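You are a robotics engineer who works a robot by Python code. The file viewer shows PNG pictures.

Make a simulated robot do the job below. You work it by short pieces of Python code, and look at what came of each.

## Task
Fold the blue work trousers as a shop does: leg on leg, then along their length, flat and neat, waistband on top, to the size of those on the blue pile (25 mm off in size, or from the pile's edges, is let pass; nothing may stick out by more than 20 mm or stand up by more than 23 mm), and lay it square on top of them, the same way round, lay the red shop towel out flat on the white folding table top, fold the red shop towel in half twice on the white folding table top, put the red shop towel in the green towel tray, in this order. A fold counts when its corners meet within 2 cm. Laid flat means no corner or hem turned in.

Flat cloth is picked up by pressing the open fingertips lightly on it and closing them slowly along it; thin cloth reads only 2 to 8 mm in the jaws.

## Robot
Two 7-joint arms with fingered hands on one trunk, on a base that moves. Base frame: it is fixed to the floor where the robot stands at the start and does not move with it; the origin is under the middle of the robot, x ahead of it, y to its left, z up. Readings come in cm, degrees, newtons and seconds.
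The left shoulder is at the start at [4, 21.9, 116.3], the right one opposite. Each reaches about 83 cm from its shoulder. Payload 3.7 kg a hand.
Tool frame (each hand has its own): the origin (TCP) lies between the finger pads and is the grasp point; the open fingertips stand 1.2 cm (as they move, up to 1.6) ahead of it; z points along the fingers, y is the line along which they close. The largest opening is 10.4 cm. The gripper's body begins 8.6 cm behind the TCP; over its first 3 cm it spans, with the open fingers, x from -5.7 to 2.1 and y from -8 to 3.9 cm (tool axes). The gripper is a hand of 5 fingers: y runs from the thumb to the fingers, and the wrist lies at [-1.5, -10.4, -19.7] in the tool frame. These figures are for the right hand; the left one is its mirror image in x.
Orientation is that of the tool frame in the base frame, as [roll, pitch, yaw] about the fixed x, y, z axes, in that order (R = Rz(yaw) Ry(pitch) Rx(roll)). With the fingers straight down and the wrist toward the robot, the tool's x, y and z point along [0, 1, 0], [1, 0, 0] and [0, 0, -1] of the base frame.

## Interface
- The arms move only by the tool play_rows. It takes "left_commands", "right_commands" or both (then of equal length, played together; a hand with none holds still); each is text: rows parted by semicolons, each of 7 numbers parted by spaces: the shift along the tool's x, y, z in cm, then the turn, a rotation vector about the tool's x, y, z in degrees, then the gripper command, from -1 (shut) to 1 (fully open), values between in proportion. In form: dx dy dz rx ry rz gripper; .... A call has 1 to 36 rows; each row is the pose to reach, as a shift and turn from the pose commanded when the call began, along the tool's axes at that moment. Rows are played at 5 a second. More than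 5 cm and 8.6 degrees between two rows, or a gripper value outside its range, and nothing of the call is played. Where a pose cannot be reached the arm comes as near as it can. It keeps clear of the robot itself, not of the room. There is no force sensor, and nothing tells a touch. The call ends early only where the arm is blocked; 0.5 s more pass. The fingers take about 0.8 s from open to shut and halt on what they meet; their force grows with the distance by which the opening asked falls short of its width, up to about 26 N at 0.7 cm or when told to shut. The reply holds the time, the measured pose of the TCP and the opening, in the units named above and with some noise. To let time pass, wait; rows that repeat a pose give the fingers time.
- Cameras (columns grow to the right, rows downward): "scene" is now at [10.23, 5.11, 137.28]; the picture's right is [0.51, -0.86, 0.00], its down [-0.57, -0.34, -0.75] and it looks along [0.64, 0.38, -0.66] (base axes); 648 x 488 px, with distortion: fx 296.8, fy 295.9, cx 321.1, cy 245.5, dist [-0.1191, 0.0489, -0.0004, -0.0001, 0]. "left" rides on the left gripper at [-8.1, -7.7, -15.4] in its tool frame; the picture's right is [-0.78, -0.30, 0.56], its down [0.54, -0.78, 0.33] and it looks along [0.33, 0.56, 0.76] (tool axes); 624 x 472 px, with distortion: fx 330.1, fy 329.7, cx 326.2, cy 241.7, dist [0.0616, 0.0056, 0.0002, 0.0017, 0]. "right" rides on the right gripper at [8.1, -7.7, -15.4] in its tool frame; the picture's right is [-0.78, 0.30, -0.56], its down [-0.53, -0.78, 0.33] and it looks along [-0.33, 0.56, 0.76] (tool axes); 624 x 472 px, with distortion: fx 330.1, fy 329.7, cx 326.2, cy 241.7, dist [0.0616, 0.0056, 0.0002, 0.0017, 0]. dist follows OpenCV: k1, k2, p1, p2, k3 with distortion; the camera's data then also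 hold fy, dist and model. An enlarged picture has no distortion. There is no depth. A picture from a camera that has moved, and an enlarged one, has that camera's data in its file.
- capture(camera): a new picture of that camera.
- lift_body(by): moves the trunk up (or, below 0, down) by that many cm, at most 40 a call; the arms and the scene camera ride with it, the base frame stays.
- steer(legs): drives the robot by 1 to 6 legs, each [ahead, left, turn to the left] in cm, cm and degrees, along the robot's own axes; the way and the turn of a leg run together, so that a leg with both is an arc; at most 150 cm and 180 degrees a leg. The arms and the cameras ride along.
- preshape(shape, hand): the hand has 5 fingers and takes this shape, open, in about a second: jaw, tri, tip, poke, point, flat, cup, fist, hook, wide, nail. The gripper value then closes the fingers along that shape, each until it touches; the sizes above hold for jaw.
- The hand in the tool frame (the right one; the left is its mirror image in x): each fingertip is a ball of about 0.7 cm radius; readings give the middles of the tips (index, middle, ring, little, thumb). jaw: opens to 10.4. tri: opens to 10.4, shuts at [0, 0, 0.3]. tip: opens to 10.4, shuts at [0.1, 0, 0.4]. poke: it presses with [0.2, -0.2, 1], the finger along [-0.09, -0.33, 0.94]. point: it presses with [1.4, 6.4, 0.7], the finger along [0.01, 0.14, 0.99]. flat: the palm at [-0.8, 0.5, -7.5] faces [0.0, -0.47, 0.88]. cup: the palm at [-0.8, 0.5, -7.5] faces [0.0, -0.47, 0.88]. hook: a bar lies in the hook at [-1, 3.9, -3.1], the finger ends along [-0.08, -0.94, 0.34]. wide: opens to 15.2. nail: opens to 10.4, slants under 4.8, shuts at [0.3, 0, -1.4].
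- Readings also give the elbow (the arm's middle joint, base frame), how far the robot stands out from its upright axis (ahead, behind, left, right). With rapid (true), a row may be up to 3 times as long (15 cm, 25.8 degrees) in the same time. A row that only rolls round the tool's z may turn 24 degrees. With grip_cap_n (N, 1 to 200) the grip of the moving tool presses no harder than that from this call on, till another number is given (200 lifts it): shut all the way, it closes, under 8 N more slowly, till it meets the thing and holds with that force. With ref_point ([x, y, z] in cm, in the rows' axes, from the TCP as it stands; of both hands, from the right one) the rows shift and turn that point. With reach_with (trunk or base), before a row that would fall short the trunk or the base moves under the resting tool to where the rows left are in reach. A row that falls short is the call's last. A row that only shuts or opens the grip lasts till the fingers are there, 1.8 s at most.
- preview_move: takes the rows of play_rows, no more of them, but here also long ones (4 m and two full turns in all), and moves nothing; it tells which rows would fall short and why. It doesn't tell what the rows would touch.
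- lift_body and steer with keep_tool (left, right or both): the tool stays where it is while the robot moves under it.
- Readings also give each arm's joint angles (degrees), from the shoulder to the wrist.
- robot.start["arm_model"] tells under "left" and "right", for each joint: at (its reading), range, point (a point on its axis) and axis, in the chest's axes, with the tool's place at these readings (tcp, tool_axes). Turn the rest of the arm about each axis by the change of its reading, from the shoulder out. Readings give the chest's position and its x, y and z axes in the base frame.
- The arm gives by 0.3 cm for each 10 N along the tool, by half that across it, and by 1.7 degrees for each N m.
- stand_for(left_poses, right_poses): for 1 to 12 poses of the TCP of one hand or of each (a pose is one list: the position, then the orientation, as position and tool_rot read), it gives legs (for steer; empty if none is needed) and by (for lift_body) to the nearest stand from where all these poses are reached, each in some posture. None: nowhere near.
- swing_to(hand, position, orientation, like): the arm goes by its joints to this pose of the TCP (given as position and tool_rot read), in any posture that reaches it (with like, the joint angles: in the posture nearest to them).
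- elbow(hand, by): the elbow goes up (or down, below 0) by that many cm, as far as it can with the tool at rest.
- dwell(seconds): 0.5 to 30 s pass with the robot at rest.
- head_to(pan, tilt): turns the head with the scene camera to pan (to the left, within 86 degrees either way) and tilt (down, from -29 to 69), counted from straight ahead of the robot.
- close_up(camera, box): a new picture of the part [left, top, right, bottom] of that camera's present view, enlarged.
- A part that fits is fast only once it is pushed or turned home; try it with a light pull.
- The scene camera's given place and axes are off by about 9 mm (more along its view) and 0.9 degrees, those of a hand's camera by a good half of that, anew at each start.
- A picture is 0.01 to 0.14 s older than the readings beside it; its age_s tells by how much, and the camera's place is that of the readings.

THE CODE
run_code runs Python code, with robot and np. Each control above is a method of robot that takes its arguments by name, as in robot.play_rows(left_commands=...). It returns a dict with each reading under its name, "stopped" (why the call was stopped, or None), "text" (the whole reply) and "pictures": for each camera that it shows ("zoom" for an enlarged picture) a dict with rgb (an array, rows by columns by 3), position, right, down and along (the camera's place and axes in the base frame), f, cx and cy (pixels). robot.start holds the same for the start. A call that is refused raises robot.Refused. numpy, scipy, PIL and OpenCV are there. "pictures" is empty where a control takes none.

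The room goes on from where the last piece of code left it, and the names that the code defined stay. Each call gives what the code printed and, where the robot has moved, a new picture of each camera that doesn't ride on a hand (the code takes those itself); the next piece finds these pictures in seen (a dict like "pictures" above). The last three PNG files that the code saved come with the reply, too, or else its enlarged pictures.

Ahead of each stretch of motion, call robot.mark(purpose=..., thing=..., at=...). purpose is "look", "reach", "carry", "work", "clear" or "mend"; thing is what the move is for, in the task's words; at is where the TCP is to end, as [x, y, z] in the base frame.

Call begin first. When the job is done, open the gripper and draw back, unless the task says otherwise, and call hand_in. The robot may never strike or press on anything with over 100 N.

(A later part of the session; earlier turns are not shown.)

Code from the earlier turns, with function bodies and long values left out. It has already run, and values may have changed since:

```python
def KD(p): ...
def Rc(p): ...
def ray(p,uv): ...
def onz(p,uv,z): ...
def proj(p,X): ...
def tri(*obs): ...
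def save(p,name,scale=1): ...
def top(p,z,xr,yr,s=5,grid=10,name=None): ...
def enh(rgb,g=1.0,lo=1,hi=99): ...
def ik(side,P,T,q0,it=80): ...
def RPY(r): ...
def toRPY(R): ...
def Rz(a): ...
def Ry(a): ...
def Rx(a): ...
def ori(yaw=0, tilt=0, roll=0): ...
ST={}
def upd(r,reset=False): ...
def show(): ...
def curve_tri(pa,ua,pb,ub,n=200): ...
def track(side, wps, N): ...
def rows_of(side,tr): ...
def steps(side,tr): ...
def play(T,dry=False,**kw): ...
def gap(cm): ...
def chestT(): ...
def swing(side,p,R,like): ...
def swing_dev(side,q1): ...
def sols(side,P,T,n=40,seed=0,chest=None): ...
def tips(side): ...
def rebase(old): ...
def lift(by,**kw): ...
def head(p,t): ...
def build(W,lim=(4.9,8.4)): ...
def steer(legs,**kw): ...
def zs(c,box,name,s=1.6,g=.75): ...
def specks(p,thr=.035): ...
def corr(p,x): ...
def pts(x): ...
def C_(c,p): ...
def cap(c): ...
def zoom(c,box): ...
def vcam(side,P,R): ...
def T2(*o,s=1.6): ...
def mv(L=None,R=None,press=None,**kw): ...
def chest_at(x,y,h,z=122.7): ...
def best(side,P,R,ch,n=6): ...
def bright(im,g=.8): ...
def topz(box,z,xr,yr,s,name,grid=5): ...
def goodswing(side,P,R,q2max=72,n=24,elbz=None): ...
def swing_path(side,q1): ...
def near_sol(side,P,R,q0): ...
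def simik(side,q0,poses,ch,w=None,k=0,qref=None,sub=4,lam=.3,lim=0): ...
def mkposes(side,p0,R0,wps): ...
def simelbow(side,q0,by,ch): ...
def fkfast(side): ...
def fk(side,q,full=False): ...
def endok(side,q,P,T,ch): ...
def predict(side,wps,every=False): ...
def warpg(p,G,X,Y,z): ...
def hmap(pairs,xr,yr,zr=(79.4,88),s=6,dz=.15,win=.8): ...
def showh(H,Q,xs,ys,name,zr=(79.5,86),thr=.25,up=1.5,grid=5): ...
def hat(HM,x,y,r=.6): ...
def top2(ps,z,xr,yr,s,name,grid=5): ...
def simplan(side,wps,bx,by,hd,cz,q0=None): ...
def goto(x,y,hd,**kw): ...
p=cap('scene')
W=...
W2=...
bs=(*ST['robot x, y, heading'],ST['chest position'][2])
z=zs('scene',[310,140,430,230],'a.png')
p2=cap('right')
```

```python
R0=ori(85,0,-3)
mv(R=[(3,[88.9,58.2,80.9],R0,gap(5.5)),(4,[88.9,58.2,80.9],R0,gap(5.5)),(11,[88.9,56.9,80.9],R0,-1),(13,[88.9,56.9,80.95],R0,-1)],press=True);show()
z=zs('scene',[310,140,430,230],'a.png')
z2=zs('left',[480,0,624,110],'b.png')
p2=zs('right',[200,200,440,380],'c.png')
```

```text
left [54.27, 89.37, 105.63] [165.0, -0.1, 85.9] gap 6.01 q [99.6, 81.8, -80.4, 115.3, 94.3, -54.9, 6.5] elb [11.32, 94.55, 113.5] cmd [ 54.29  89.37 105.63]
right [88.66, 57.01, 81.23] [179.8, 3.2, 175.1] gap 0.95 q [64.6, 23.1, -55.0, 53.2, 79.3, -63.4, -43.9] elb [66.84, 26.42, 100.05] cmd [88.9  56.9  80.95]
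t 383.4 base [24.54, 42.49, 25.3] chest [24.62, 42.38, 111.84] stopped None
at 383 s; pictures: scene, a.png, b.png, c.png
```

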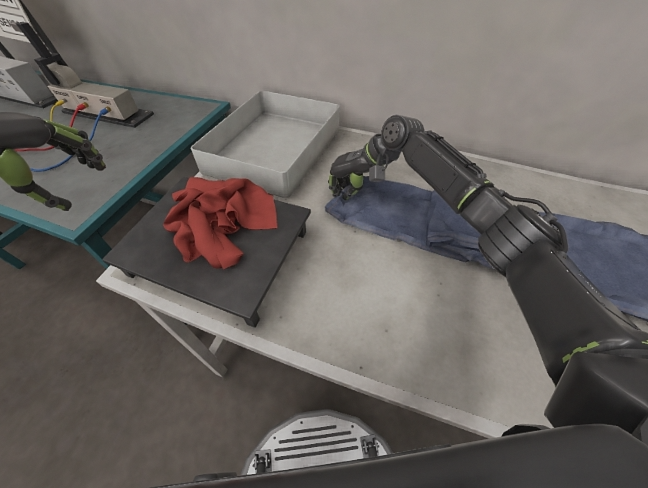

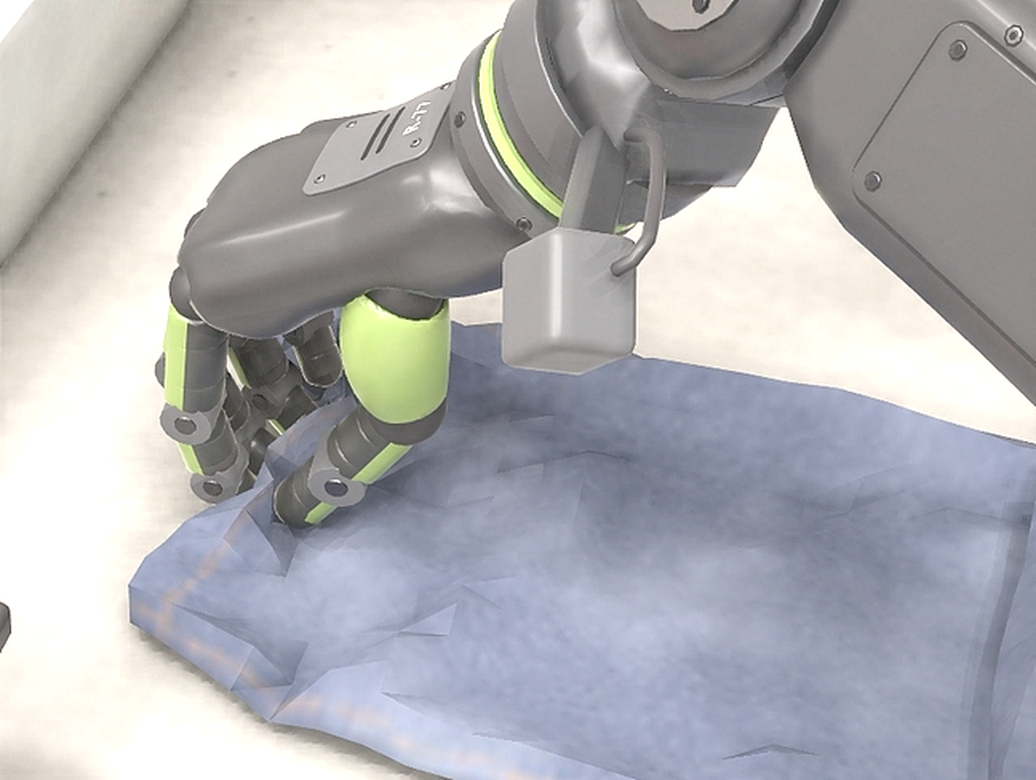

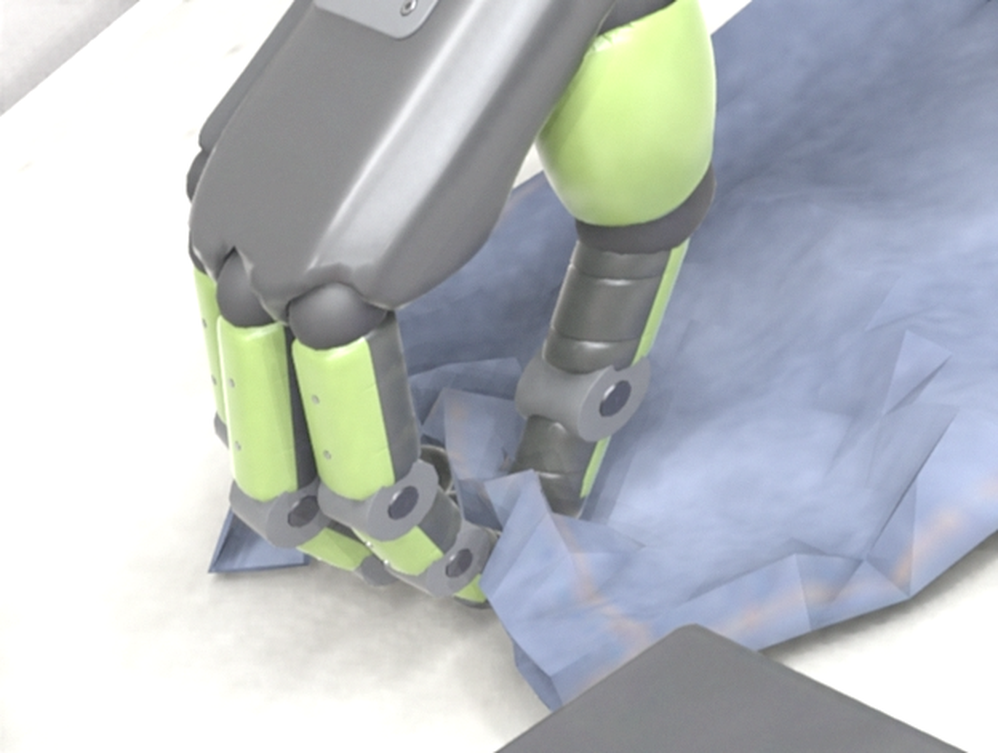

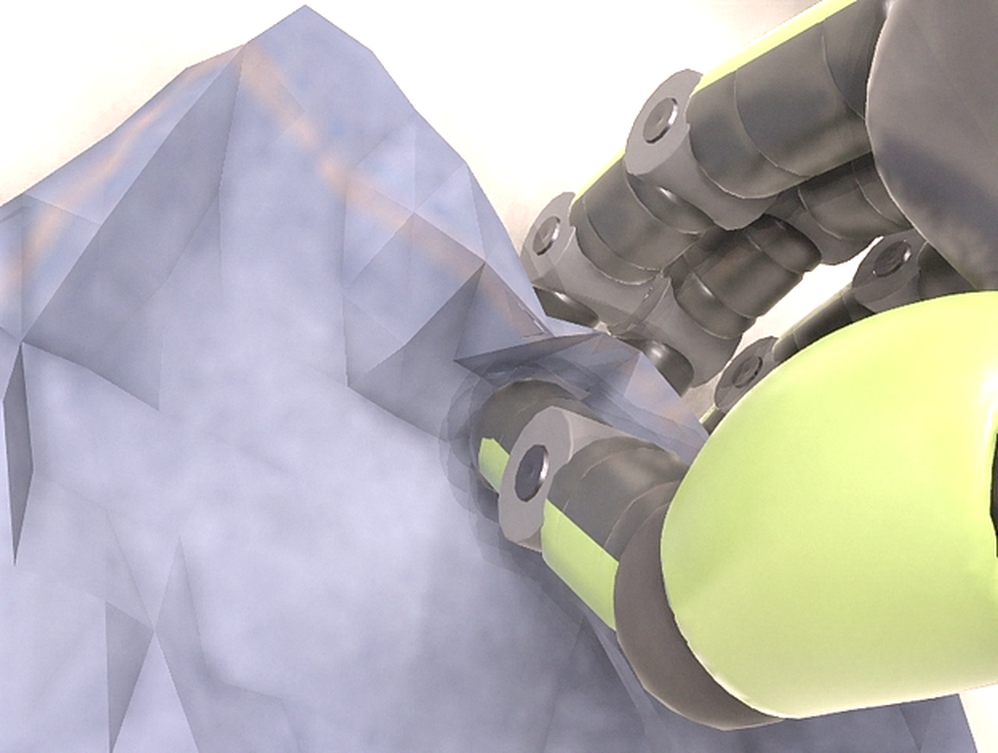

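```python
W=[(3,[88.9,54.5,87],ori(85,4,-7),-1),(6,[88.8,46.5,94],ori(85,10,-12),-1),(9,[88.7,36.5,96.5],ori(86,17,-14),-1),(12,[88.5,27,94],ori(87,24,-15),-1),(15,[88.3,20,89.5],ori(88,29,-15),-1),(17,[88.2,17.5,87],ori(88,31,-15),-1)]
robot.mark(purpose='work',thing='blue work trousers',at=[88.2,17.5,87])
mv(R=W);show()
z=topz([300,130,560,310],81.5,(65,110),(-5,70),12,'b.png')
zs('scene',[400,170,580,290],'a.png')
p2=cap('right'); save(p2,'c.png',1.6)
```

```text
left [54.3, 89.34, 105.6] [165.1, -0.2, 86.0] gap 6.01 q [99.7, 81.7, -80.4, 115.1, 94.4, -55.0, 6.4] elb [11.25, 94.49, 113.15] cmd [ 54.27  89.37 105.63]
right [88.28, 17.34, 87.17] [148.5, 12.5, 170.2] gap 0.37 q [16.8, 71.7, -15.0, 61.5, 143.1, -71.5, -103.0] elb [54.84, -0.83, 102.26] cmd [88.2 17.5 87. ]
t 388.0 base [24.54, 42.49, 25.3] chest [24.64, 42.27, 111.82] stopped None
at 388 s; pictures: scene, b.png, a.png, c.png
```

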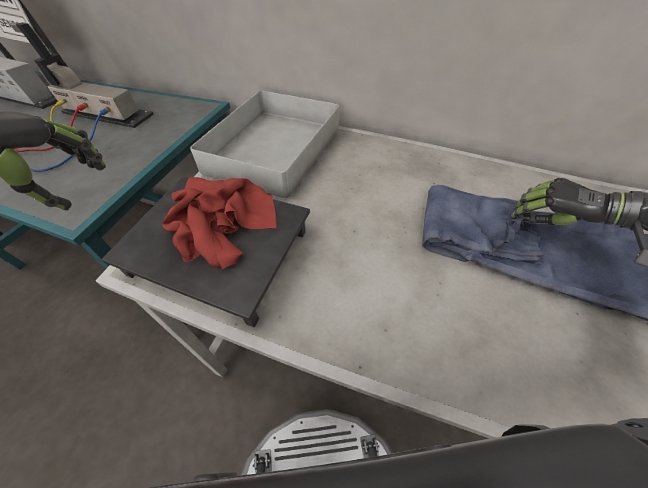

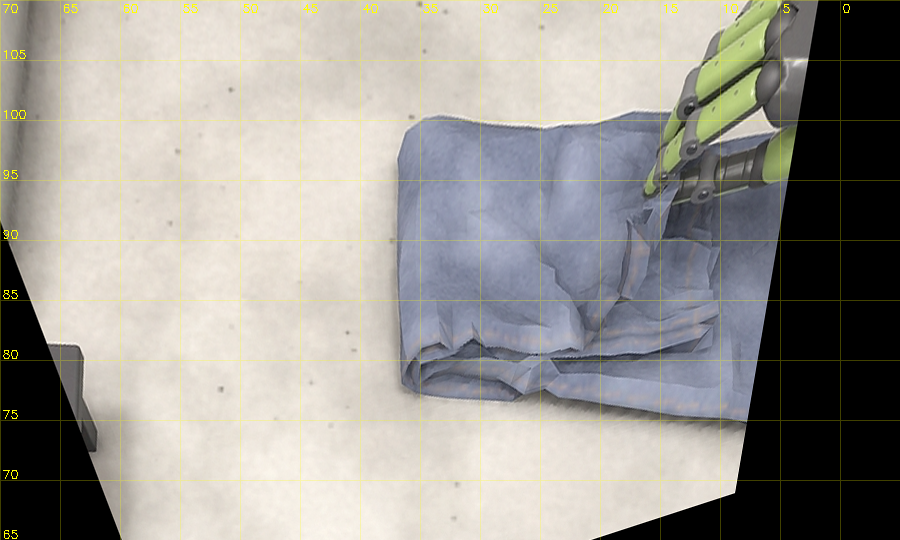

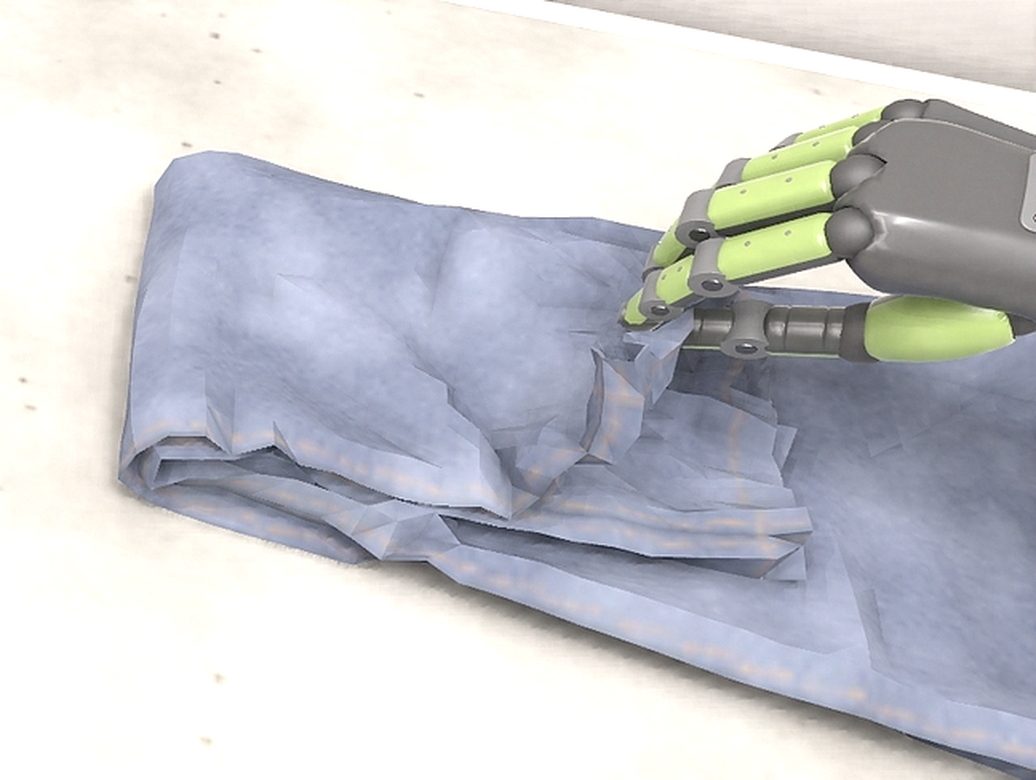

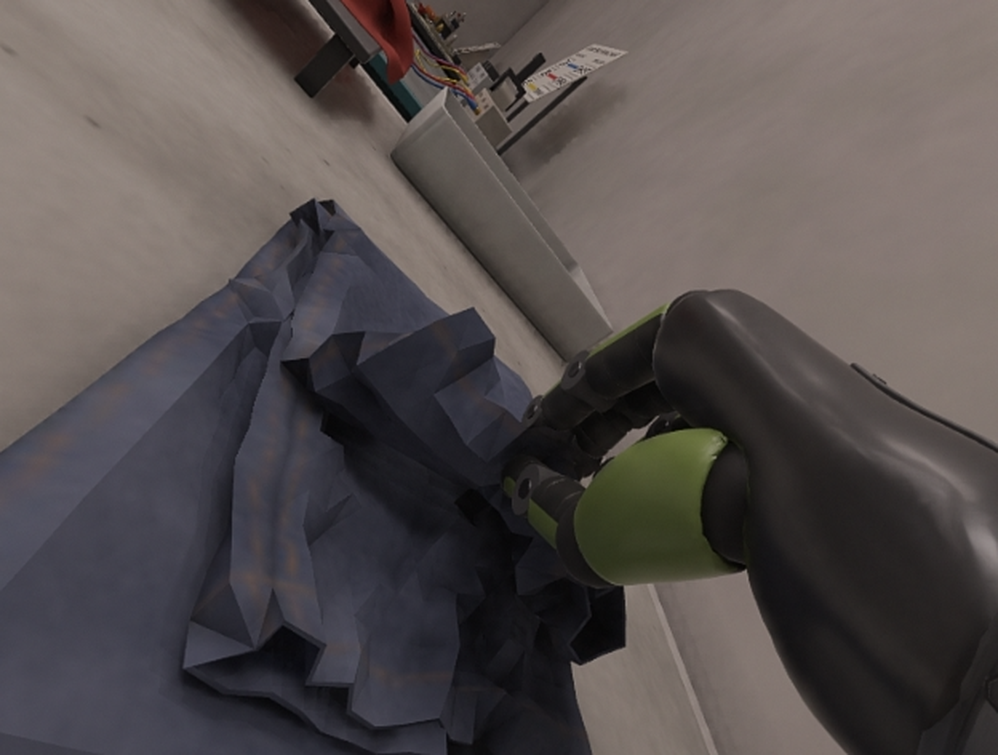

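```python
zs('right',[130,150,370,330],'c.png')
zs('scene',[470,200,550,260],'a.png')
pl=cap('left');save(pl,'b.png',1.6)
```

```text
at 388 s; pictures: c.png, a.png, b.png
```

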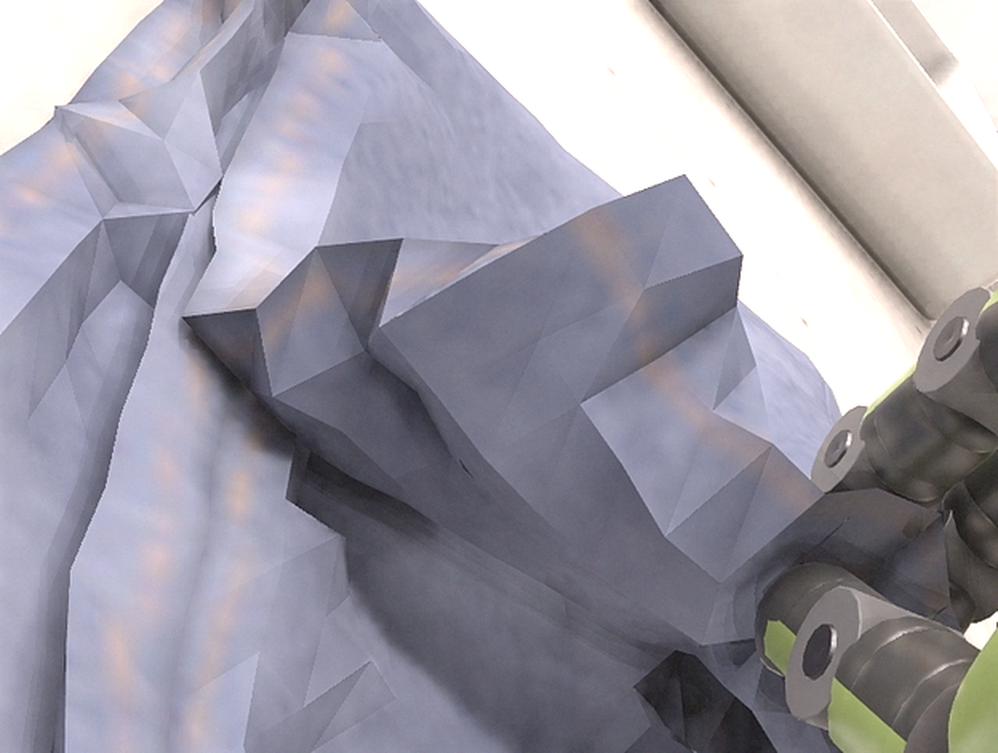

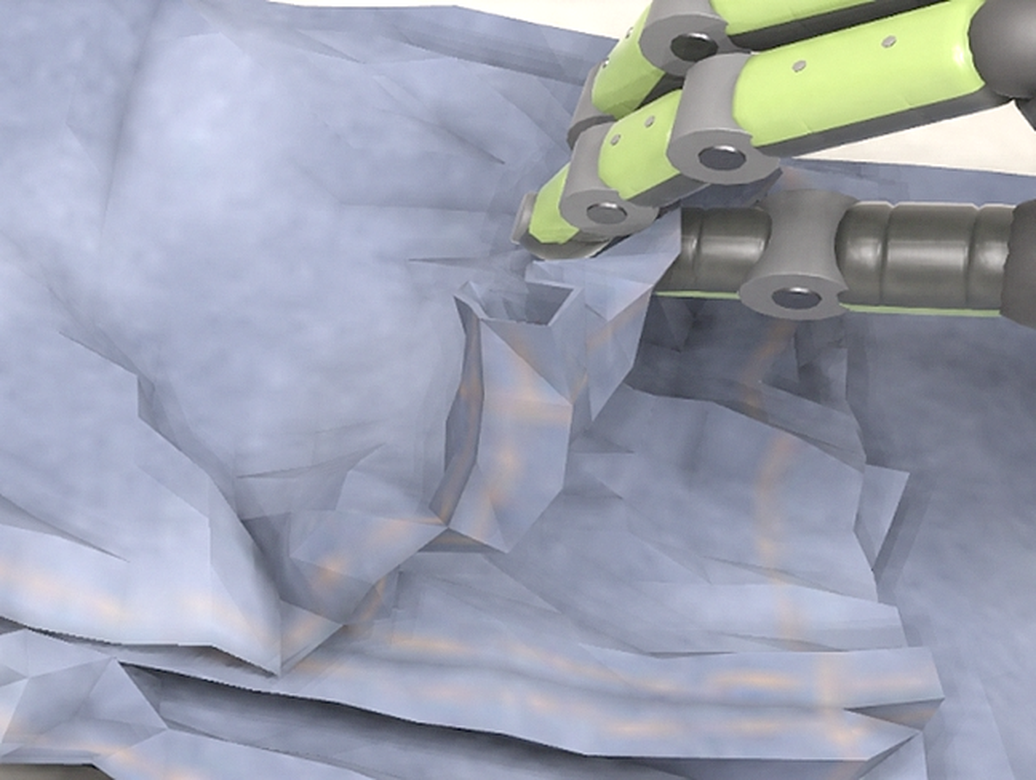

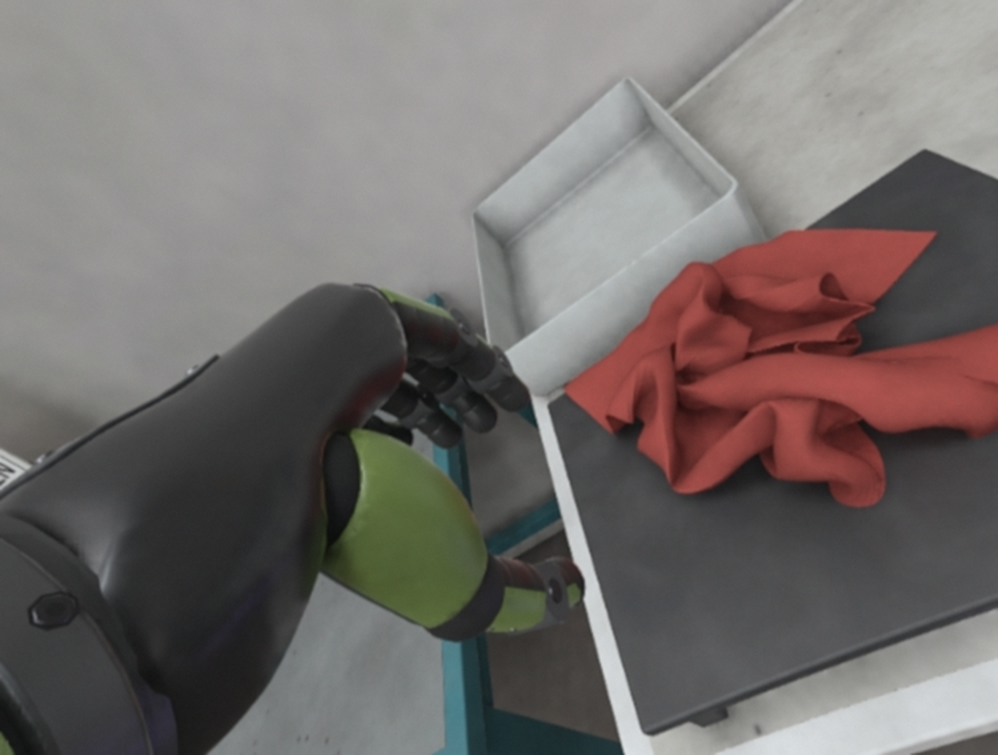

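```python
robot.mark(purpose='work',thing='blue work trousers',at=[87.8,15.6,84.6])
mv(R=[(3,[87.8,15.7,84.7],ori(88,33,-13),-1),(4,[87.8,15.6,84.6],ori(88,33,-13),-1)])
robot.mark(purpose='clear',thing='blue work trousers',at=[88,7,92])
mv(R=[(3,[87.8,14.8,84.8],ori(88,33,-13),gap(2.5)),(7,[87.8,8.5,85.5],ori(88,31,-14),gap(2.5)),(10,[88,7,92],ori(88,26,-15),gap(4))]);show()
z=topz([380,150,600,315],81.5,(65,110),(-5,45),14,'b.png')
ZB=zs('scene',[400,170,580,290],'a.png')
PB=cap('right'); save(PB,'c.png',1.6)
```

```text
left [54.33, 89.31, 105.61] [165.1, -0.1, 85.9] gap 6.01 q [99.9, 81.6, -80.2, 114.9, 94.5, -55.3, 6.4] elb [11.27, 94.62, 112.89] cmd [ 54.3   89.34 105.6 ]
right [87.8, 6.72, 91.83] [153.3, 13.3, 171.3] gap 3.87 q [30.5, 76.7, -19.7, 43.3, 138.4, -90.0, -105.6] elb [55.85, -1.05, 105.41] cmd [88.  7. 92.]
t 392.1 base [24.54, 42.49, 25.3] chest [24.69, 42.15, 111.56] stopped None
at 392 s; pictures: scene, b.png, a.png, c.png
```

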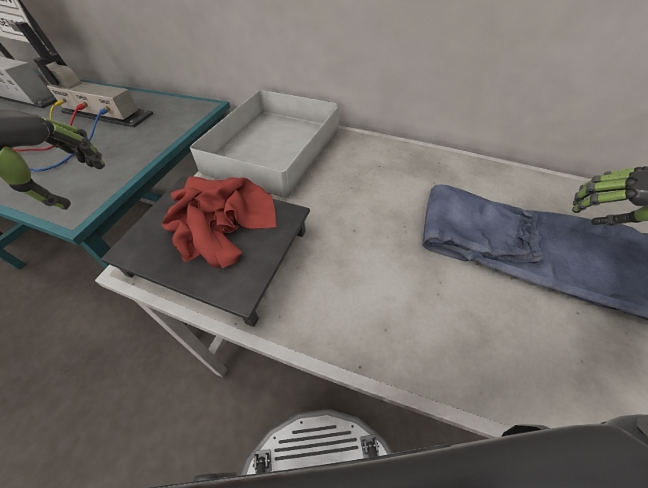

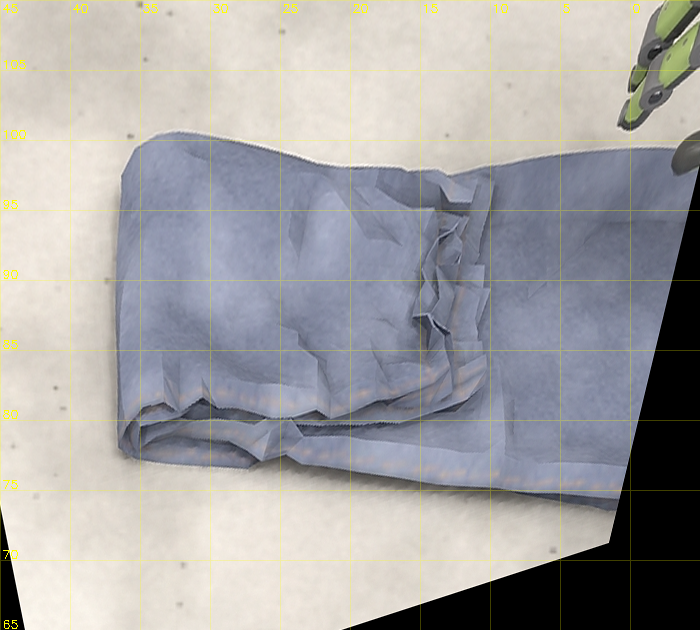

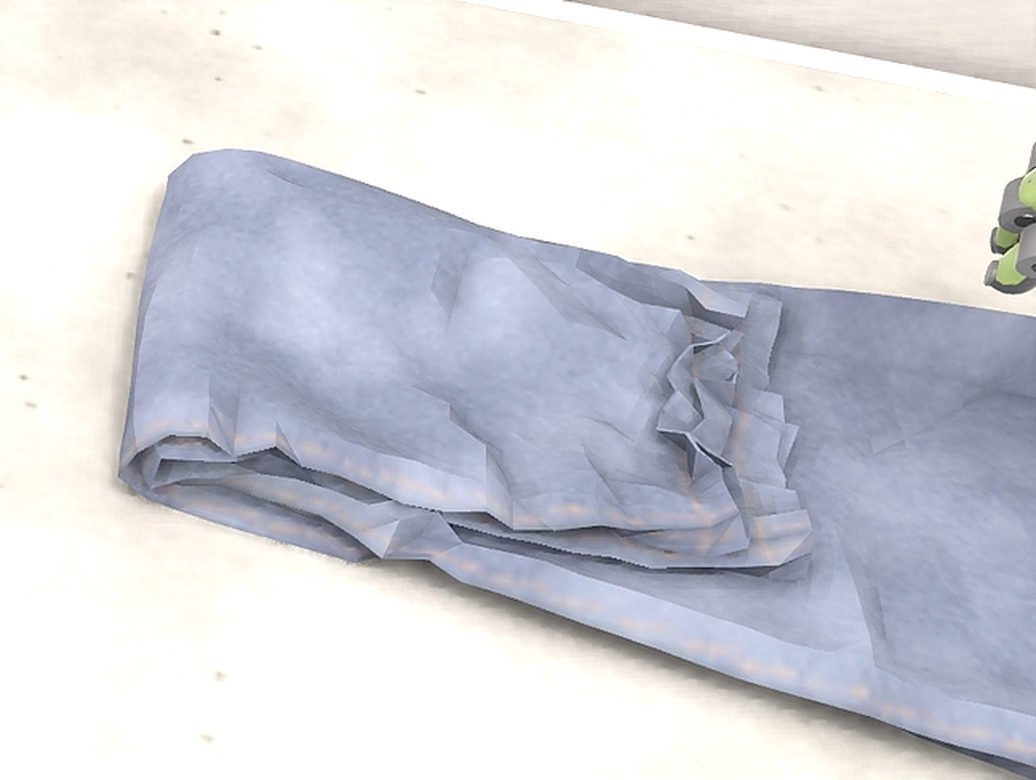

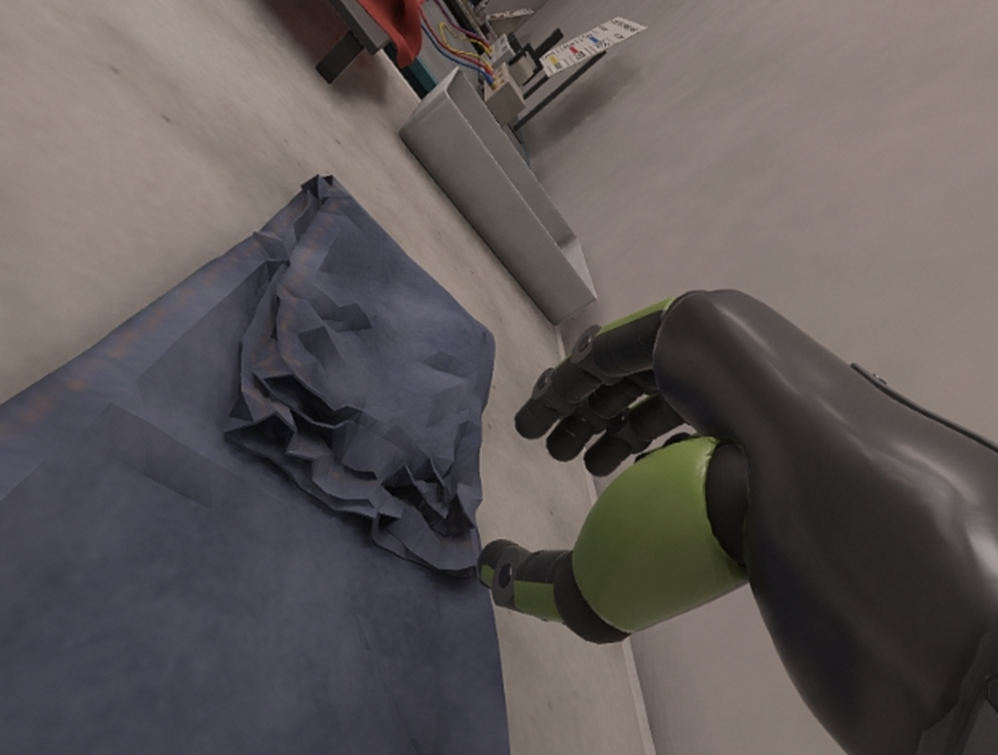

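```python
zr_=zoom('right',[110,80,430,380])
zsn=zoom('scene',[400,170,580,290])
HM=hmap([(zr_,zsn)],(70,105),(0,42),s=8)
showh(*HM,'a.png',zr=(79.5,86),up=2.2)
for y in (35,33,30,26,22,18,15,13,11,8,4):
    print(y,[round(float(np.ravel(hat(HM,x,y))[0]),1) for x in (79,82,85,88,91,94,96)])
```

```text
35 [79.9, 81.8, 83.8, 83.8, 82.9, 83.0, 86.8]
33 [79.7, 83.3, 85.4, 84.2, 84.4, 84.8, 84.4]
30 [79.7, 83.3, 82.1, 82.4, 84.1, 84.5, 83.8]
26 [82.3, 82.7, 84.7, 87.1, 79.6, 84.1, 83.3]
22 [81.7, 80.9, 82.1, 86.9, 83.6, 83.0, 83.0]
18 [81.7, 82.9, 82.4, 82.7, 83.6, 84.2, 83.9]
15 [81.7, 83.5, 82.3, 82.3, 87.5, 85.4, 83.5]
13 [81.5, 84.7, 81.2, 82.3, 88.0, 86.0, 81.8]
11 [81.8, 86.3, 83.6, 79.9, 83.6, 86.2, 85.7]
8 [81.4, 81.4, 82.6, 81.1, 81.5, 83.8, 86.9]
4 [83.3, 81.2, 83.6, 85.6, 79.4, 79.4, 79.4]
at 392 s; pictures: a.png
```

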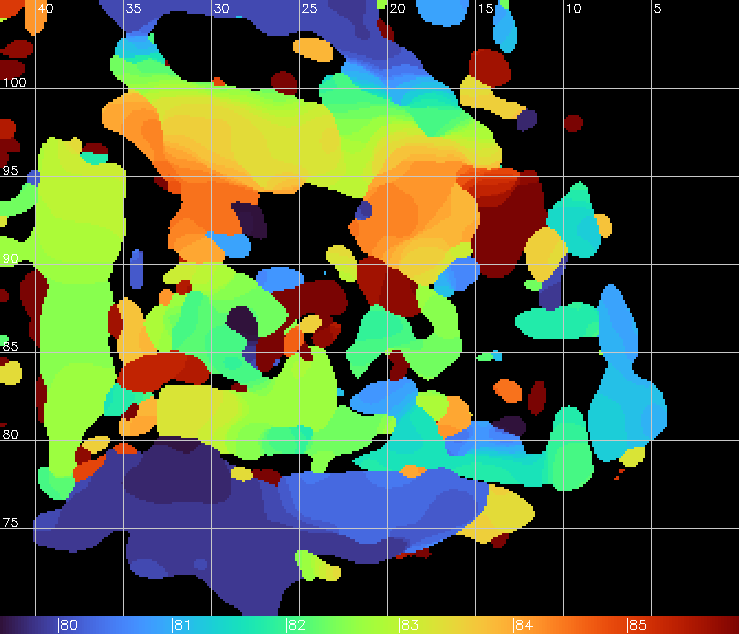

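```python
def rel(p,R,b_from,b_to):
    # pose (p,R) wanted when the base is at b_from -> the same body-relative pose with the base at b_to
    Q=Rz(b_to[2]-b_from[2]);p=np.array(p,float)
    return np.r_[b_to[:2],0]+Q@(p-np.r_[b_from[:2],0]),Q@R
B0=np.array(ST['robot x, y, heading']);cz=ST['chest position'][2]
res=[]
for by in (-16,-22,-28,-34):
  for hd in (-5,-12,-20):
    B=np.array([25.5 if hd>-15 else 24.8,by,hd])
    out=[]
    for side,pg,Rg,Rtop in (('left',[88,-38.5,81],ori(-88,0,8),ori(-85,15,15)),('right',[75.5,-37,81],ori(72,0,0),ori(70,5,0))):
        pg=np.array(pg,float)
        pp,Rp=rel(pg+[0,0,17],Rg,B,B0)
        e0,m0,q1,Q=simplan(side,[(14,pp,Rp,0)],*B0,cz)
        e1,m1,q2,Q=simplan(side,[(5,pg,Rg,0)],*B,cz,q1)
        e2,m2,q3,Q=simplan(side,[(8,pg+[0,20,24],Rtop,0)],*B,cz,q2)
        out.append((round(max(e0,e1,e2),1),int(min(m0.min(),m1.min(),m2.min())),q2.astype(int).tolist(),q3.astype(int).tolist()))
    print(by,hd,out)
```

```text
-16 -5 [(32.9, 0, [73, -7, -87, 41, 111, -37, -58], [96, 27, -82, 67, 115, -53, -49]), (0.0, 20, [52, 39, -50, 84, 86, -73, -47], [80, 15, -50, 85, 84, -84, -11])]
-16 -12 [(3.5, 9, [76, -3, -85, 35, 100, -49, -50], [91, 38, -74, 76, 107, -56, -42]), (0.0, 20, [58, 29, -55, 76, 86, -74, -50], [82, 7, -54, 77, 85, -82, -16])]
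-16 -20 [(0.0, 26, [77, 3, -83, 30, 102, -51, -53], [91, 51, -75, 83, 106, -55, -39]), (0.0, 18, [63, 16, -58, 62, 86, -76, -57], [85, -5, -55, 64, 87, -81, -24])]
-22 -5 [(3.3, 7, [76, -5, -84, 34, 102, -53, -57], [90, 34, -71, 70, 111, -61, -51]), (0.0, 18, [54, 34, -54, 86, 82, -71, -39], [82, 7, -53, 81, 80, -82, -8])]
-22 -12 [(0.0, 25, [77, 2, -83, 34, 103, -53, -56], [90, 46, -72, 78, 111, -59, -47]), (0.0, 17, [58, 24, -57, 78, 82, -72, -43], [84, -2, -55, 72, 81, -80, -13])]
-22 -20 [(0.0, 29, [77, 17, -85, 49, 100, -49, -47], [90, 58, -73, 85, 111, -58, -45]), (0.0, 10, [63, 11, -61, 65, 84, -72, -50], [87, -13, -57, 59, 85, -78, -22])]
-28 -5 [(0.0, 22, [77, -1, -83, 32, 106, -56, -64], [90, 40, -71, 70, 116, -64, -57]), (0.0, 14, [55, 27, -57, 86, 76, -70, -32], [83, -2, -54, 73, 75, -80, -6])]
-28 -12 [(0.0, 29, [77, 14, -85, 49, 103, -52, -53], [89, 52, -71, 78, 116, -63, -54]), (0.0, 12, [59, 17, -60, 78, 78, -70, -36], [85, -11, -56, 64, 78, -78, -12])]
-28 -20 [(0.0, 29, [77, 28, -86, 60, 101, -49, -47], [89, 65, -71, 84, 117, -62, -53]), (0.0, 0, [63, 5, -63, 65, 80, -70, -44], [89, -23, -56, 49, 82, -76, -22])]
-34 -5 [(0.0, 29, [77, 11, -84, 45, 106, -55, -62], [89, 46, -70, 67, 120, -69, -64]), (0.0, 11, [57, 20, -60, 84, 72, -68, -26], [85, -12, -55, 63, 73, -77, -7])]
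-34 -12 [(0.0, 29, [76, 24, -85, 58, 104, -52, -55], [89, 58, -70, 75, 120, -67, -61]), (0.0, 2, [60, 10, -63, 76, 74, -68, -31], [88, -21, -56, 52, 76, -75, -14])]
-34 -20 [(0.0, 30, [76, 38, -86, 67, 104, -49, -50], [89, 71, -71, 81, 122, -66, -61]), (9.4, 0, [63, -2, -65, 62, 76, -68, -39], [94, -23, -61, 38, 87, -70, -23])]
at 392 s; pictures: none, as the robot has not moved
```

```python
B=np.array([25.5,-22,-12.])
PG={'left':(np.array([88,-38.5,81.]),ori(-88,0,8)),'right':(np.array([75.5,-37,81.]),ori(72,0,0))}
for ride,d1 in ((46,14),(52,10)):
  for side,Rtop,Rend in (('left',ori(-86,12,12),ori(-86,30,12)),('right',ori(72,-3,0),ori(72,-12,-8))):
    pg,Rg=PG[side]
    pp,Rp=rel(pg+[0,0,17],Rg,B,B0)
    e0,m0,q1,Q=simplan(side,[(14,pp,Rp,0)],*B0,cz)
    e1,m1,q2,Q=simplan(side,[(5,pg,Rg,0)],*B,cz,q1)
    e2,m2,q3,Q=simplan(side,[(8,pg+[0,d1,24],Rtop,0)],*B,cz,q2)
    B2=B+[0,ride,0]
    e3,m3,q4,Q=simplan(side,[(8,[pg[0],34.5,86.5],Rend,0)],*B2,cz,q3)
    print(ride,side,np.round([e0,e1,e2,e3],1),q1,q2,q3,q4,m3.min())
    print(pp.round(),toRPY(Rp))
```

```text
46 left [0. 0. 0. 0.] [ 93.   4. -81.  39. 105. -66. -46.] [ 77.   2. -83.  34. 103. -53. -56.] [ 93.  35. -74.  71. 109. -62. -44.] [ 56.  51. -58.  69. 134. -53. -88.] 30.0
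[84. 67. 98.] [180.   -8.   39.3]
46 right [0. 0. 0. 0.] [ 75.  23. -52.  81.  89. -87. -32.] [ 58.  24. -57.  78.  82. -72. -43.] [ 86.   2. -55.  70.  85. -89. -19.] [ 75. -15. -74.  59.  66. -73. -17.] 8.0
[73. 61. 98.] [-180.     0.  -160.7]
52 left [0. 0. 0. 0.] [ 93.   4. -81.  39. 105. -66. -46.] [ 77.   2. -83.  34. 103. -53. -56.] [ 93.  30. -75.  68. 107. -60. -41.] [ 57.  46. -59.  72. 128. -47. -81.] 36.0
[84. 67. 98.] [180.   -8.   39.3]
52 right [0. 0. 0. 0.] [ 75.  23. -52.  81.  89. -87. -32.] [ 58.  24. -57.  78.  82. -72. -43.] [ 86.   7. -54.  73.  87. -90. -21.] [ 73.  -5. -73.  70.  67. -75. -17.] 18.0
[73. 61. 98.] [-180.     0.  -160.7]
at 392 s; pictures: none, as the robot has not moved
```

```python
pl,Rl=rel([85,-34,101],ori(-80,4,8),B,B0);pr,Rr=rel([74,-46,97],ori(66,4,0),B,B0)
print(pl.round(),pr.round())
WL=[(14,pl,Rl,gap(6))];WR=[(14,pr,Rr,gap(6))]
print(simplan('left',WL,*B0,cz)[:3],simplan('right',WR,*B0,cz)[:3])
robot.mark(purpose='reach',thing='blue work trousers',at=[88,-38.5,81])
mv(L=WL,R=WR);show()
goto(*B);show()
p=cap('scene');save(p,'a.png',1.6)
save(cap('left'),'b.png',1.6);save(cap('right'),'c.png',1.6)
```

```text
[ 79.  69. 101.] [78. 53. 97.]
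(0.0, array([ 70.,  44.,  63.,  29.,  64.,  56., 148.]), array([ 95.,  21., -83.,  69., 100., -59., -24.])) (0.0, array([ 85.,  59., 100.,  44.,  20.,  27.,  67.]), array([ 69.,  36., -47.,  86.,  94., -84., -36.]))
left [79.14, 69.07, 101.13] [175.6, -7.9, 47.8] gap 6.01 q [94.5, 21.2, -81.6, 69.0, 98.4, -59.5, -23.8] elb [42.08, 85.27, 114.66] cmd [ 79.14  69.   101.  ]
right [77.77, 53.12, 97.21] [175.8, 0.1, -167.0] gap 5.95 q [68.5, 35.7, -46.4, 85.2, 93.0, -84.2, -35.5] elb [67.89, 19.13, 103.68] cmd [77.66 52.79 97.  ]
t 395.8 base [24.54, 42.49, 25.3] chest [24.81, 42.36, 111.86] stopped None
left [85.52, -34.34, 100.99] [176.1, -8.0, 11.1] gap 5.99 q [94.6, 21.0, -81.7, 68.8, 98.2, -59.8, -23.7] elb [65.68, 0.92, 114.7] cmd [ 85.48 -34.4  100.86]
right [74.93, -46.11, 97.16] [175.7, 0.0, 156.1] gap 5.95 q [68.5, 35.8, -46.3, 85.4, 93.0, -84.2, -35.4] elb [46.7, -67.39, 103.21] cmd [ 74.65 -46.31  96.95]
t 400.2 base [25.59, -22.87, -11.4] chest [26.21, -23.17, 111.86] stopped None
at 400 s; pictures: scene, a.png, b.png, c.png
```

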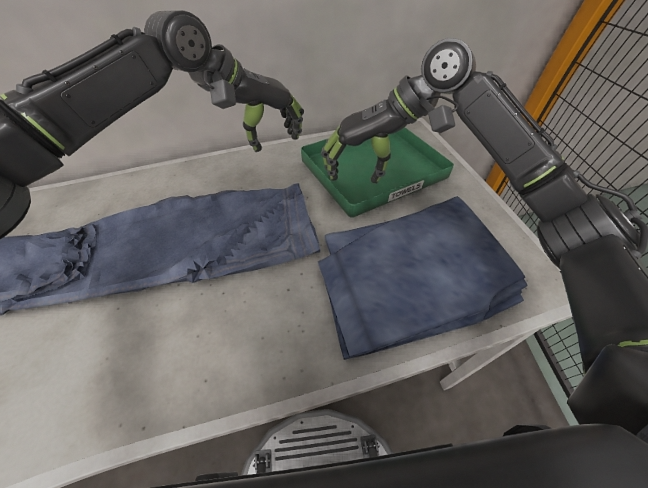

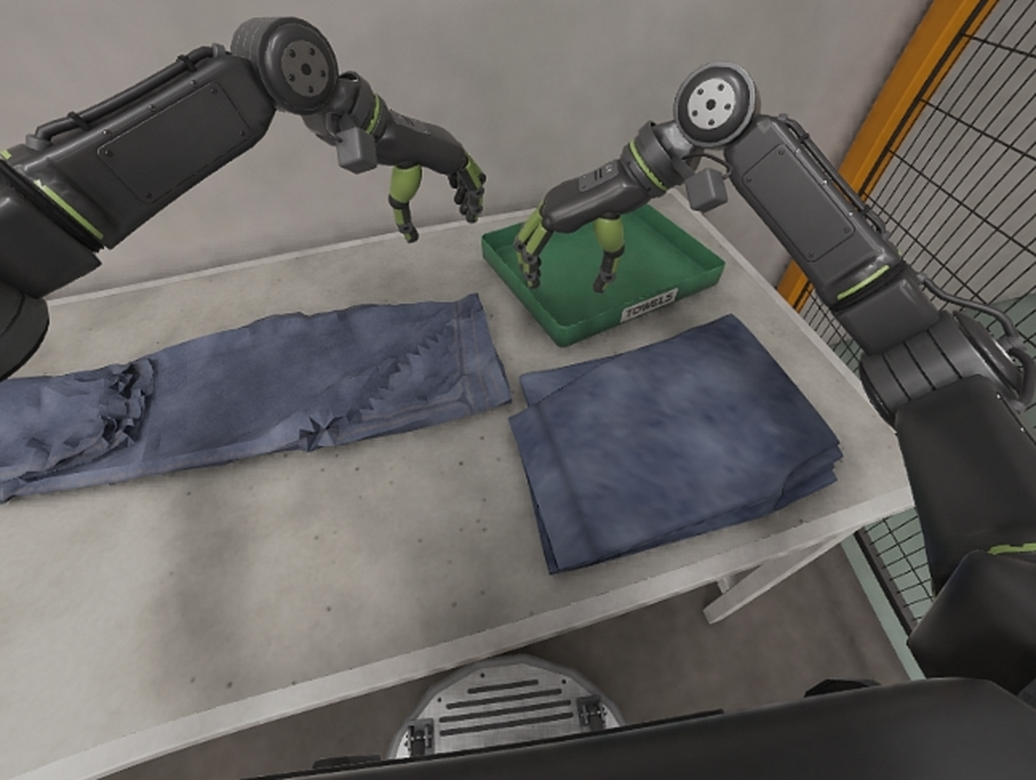

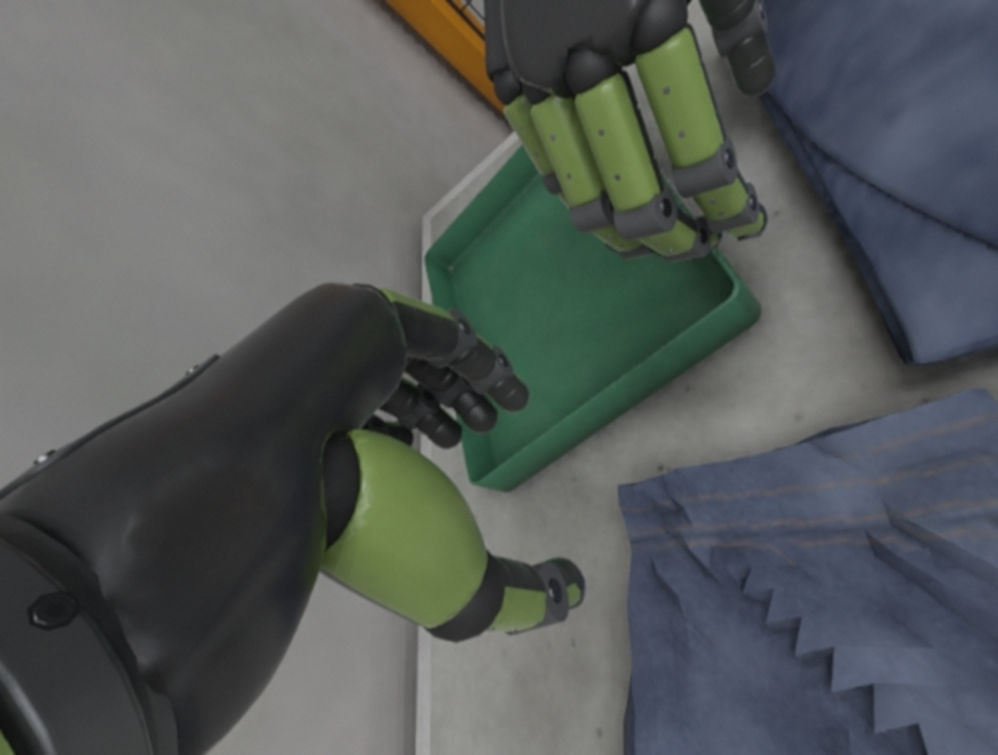

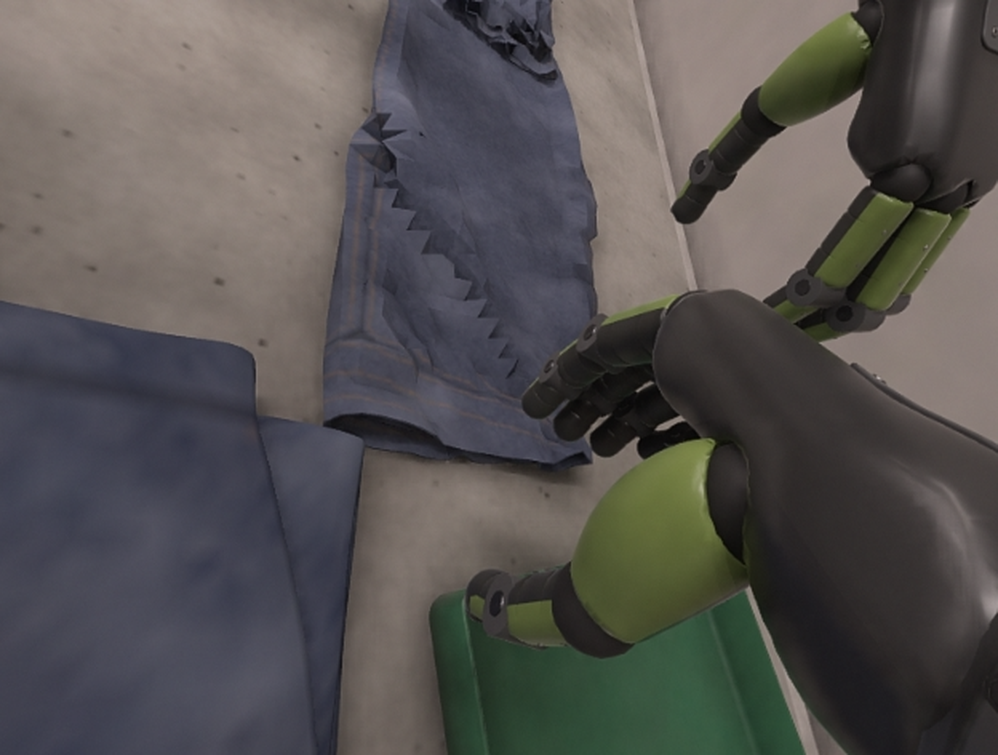

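```python
ZW=zs('scene',[170,150,370,300],'a.png')
ZP=zs('scene',[300,180,540,360],'b.png')
ZR=zs('right',[170,150,410,330],'c.png')
PL=cap('left');PR=cap('right');PS=cap('scene')
```

```text
at 400 s; pictures: a.png, b.png, c.png
```

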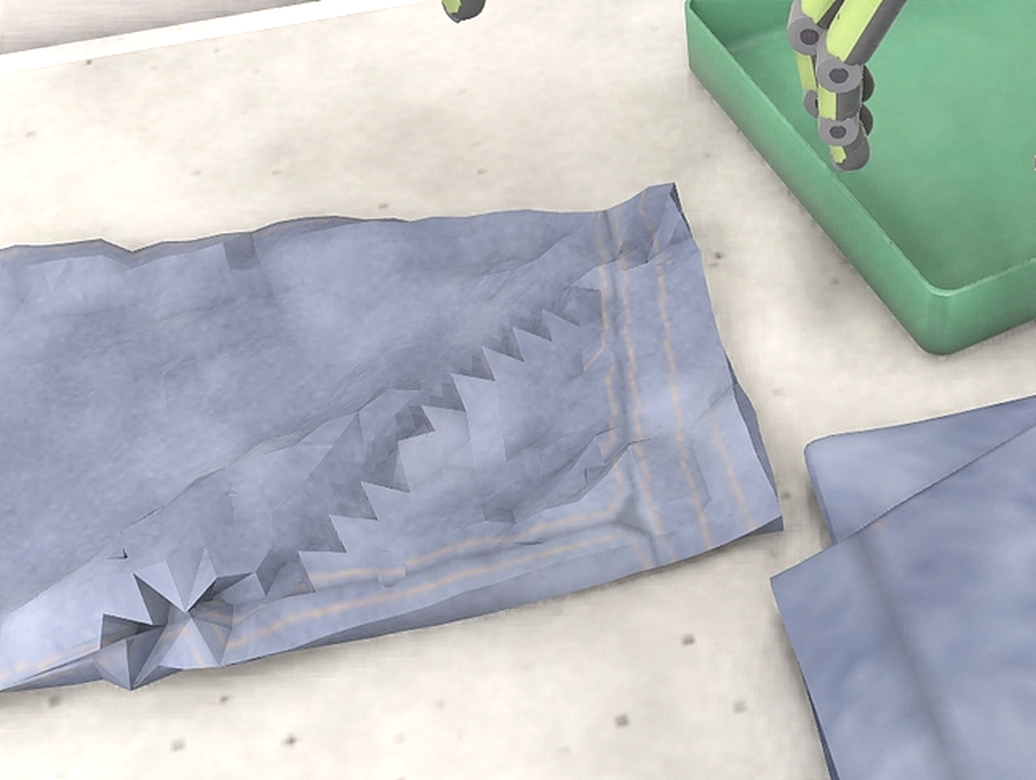

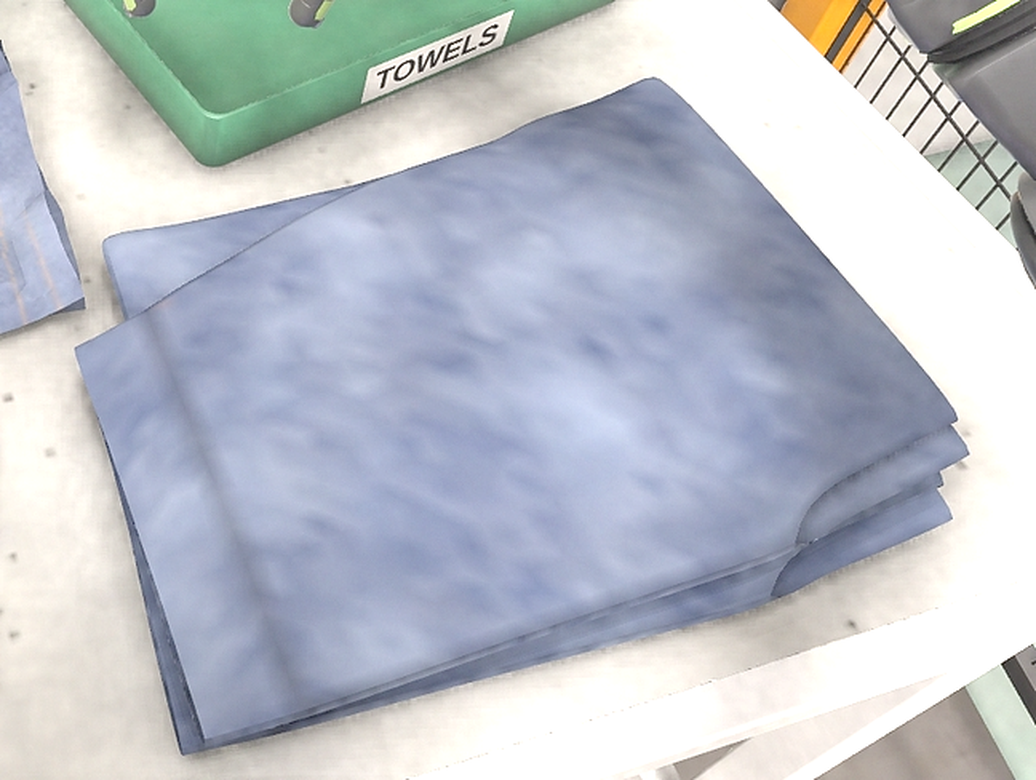

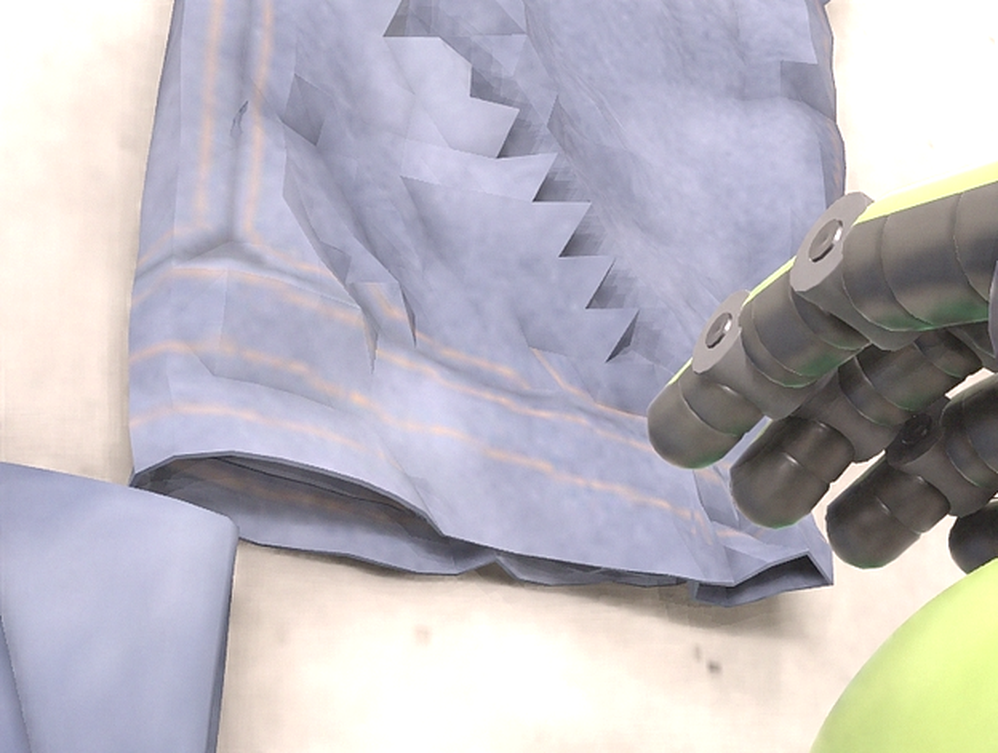

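```python
ZL=zoom('left',[370,200,624,472]);ZR2=zoom('right',[160,40,420,320])
HM=hmap([(ZW,ZL),(ZW,ZR2),(ZL,ZR2)],(66,102),(-48,0),s=7,zr=(79.4,85))
showh(*HM,'a.png',zr=(79.5,84),up=2.4)
q=dict(ZW);q['rgb']=bright(ZW['rgb']);top(q,81.2,(62,104),(-52,0),16,5,'b.png')
q=dict(ZP);q['rgb']=bright(ZP['rgb']);top(q,83.8,(40,82),(-82,-28),16,5,'c.png');
```

```text
at 400 s; pictures: a.png, b.png, c.png
```

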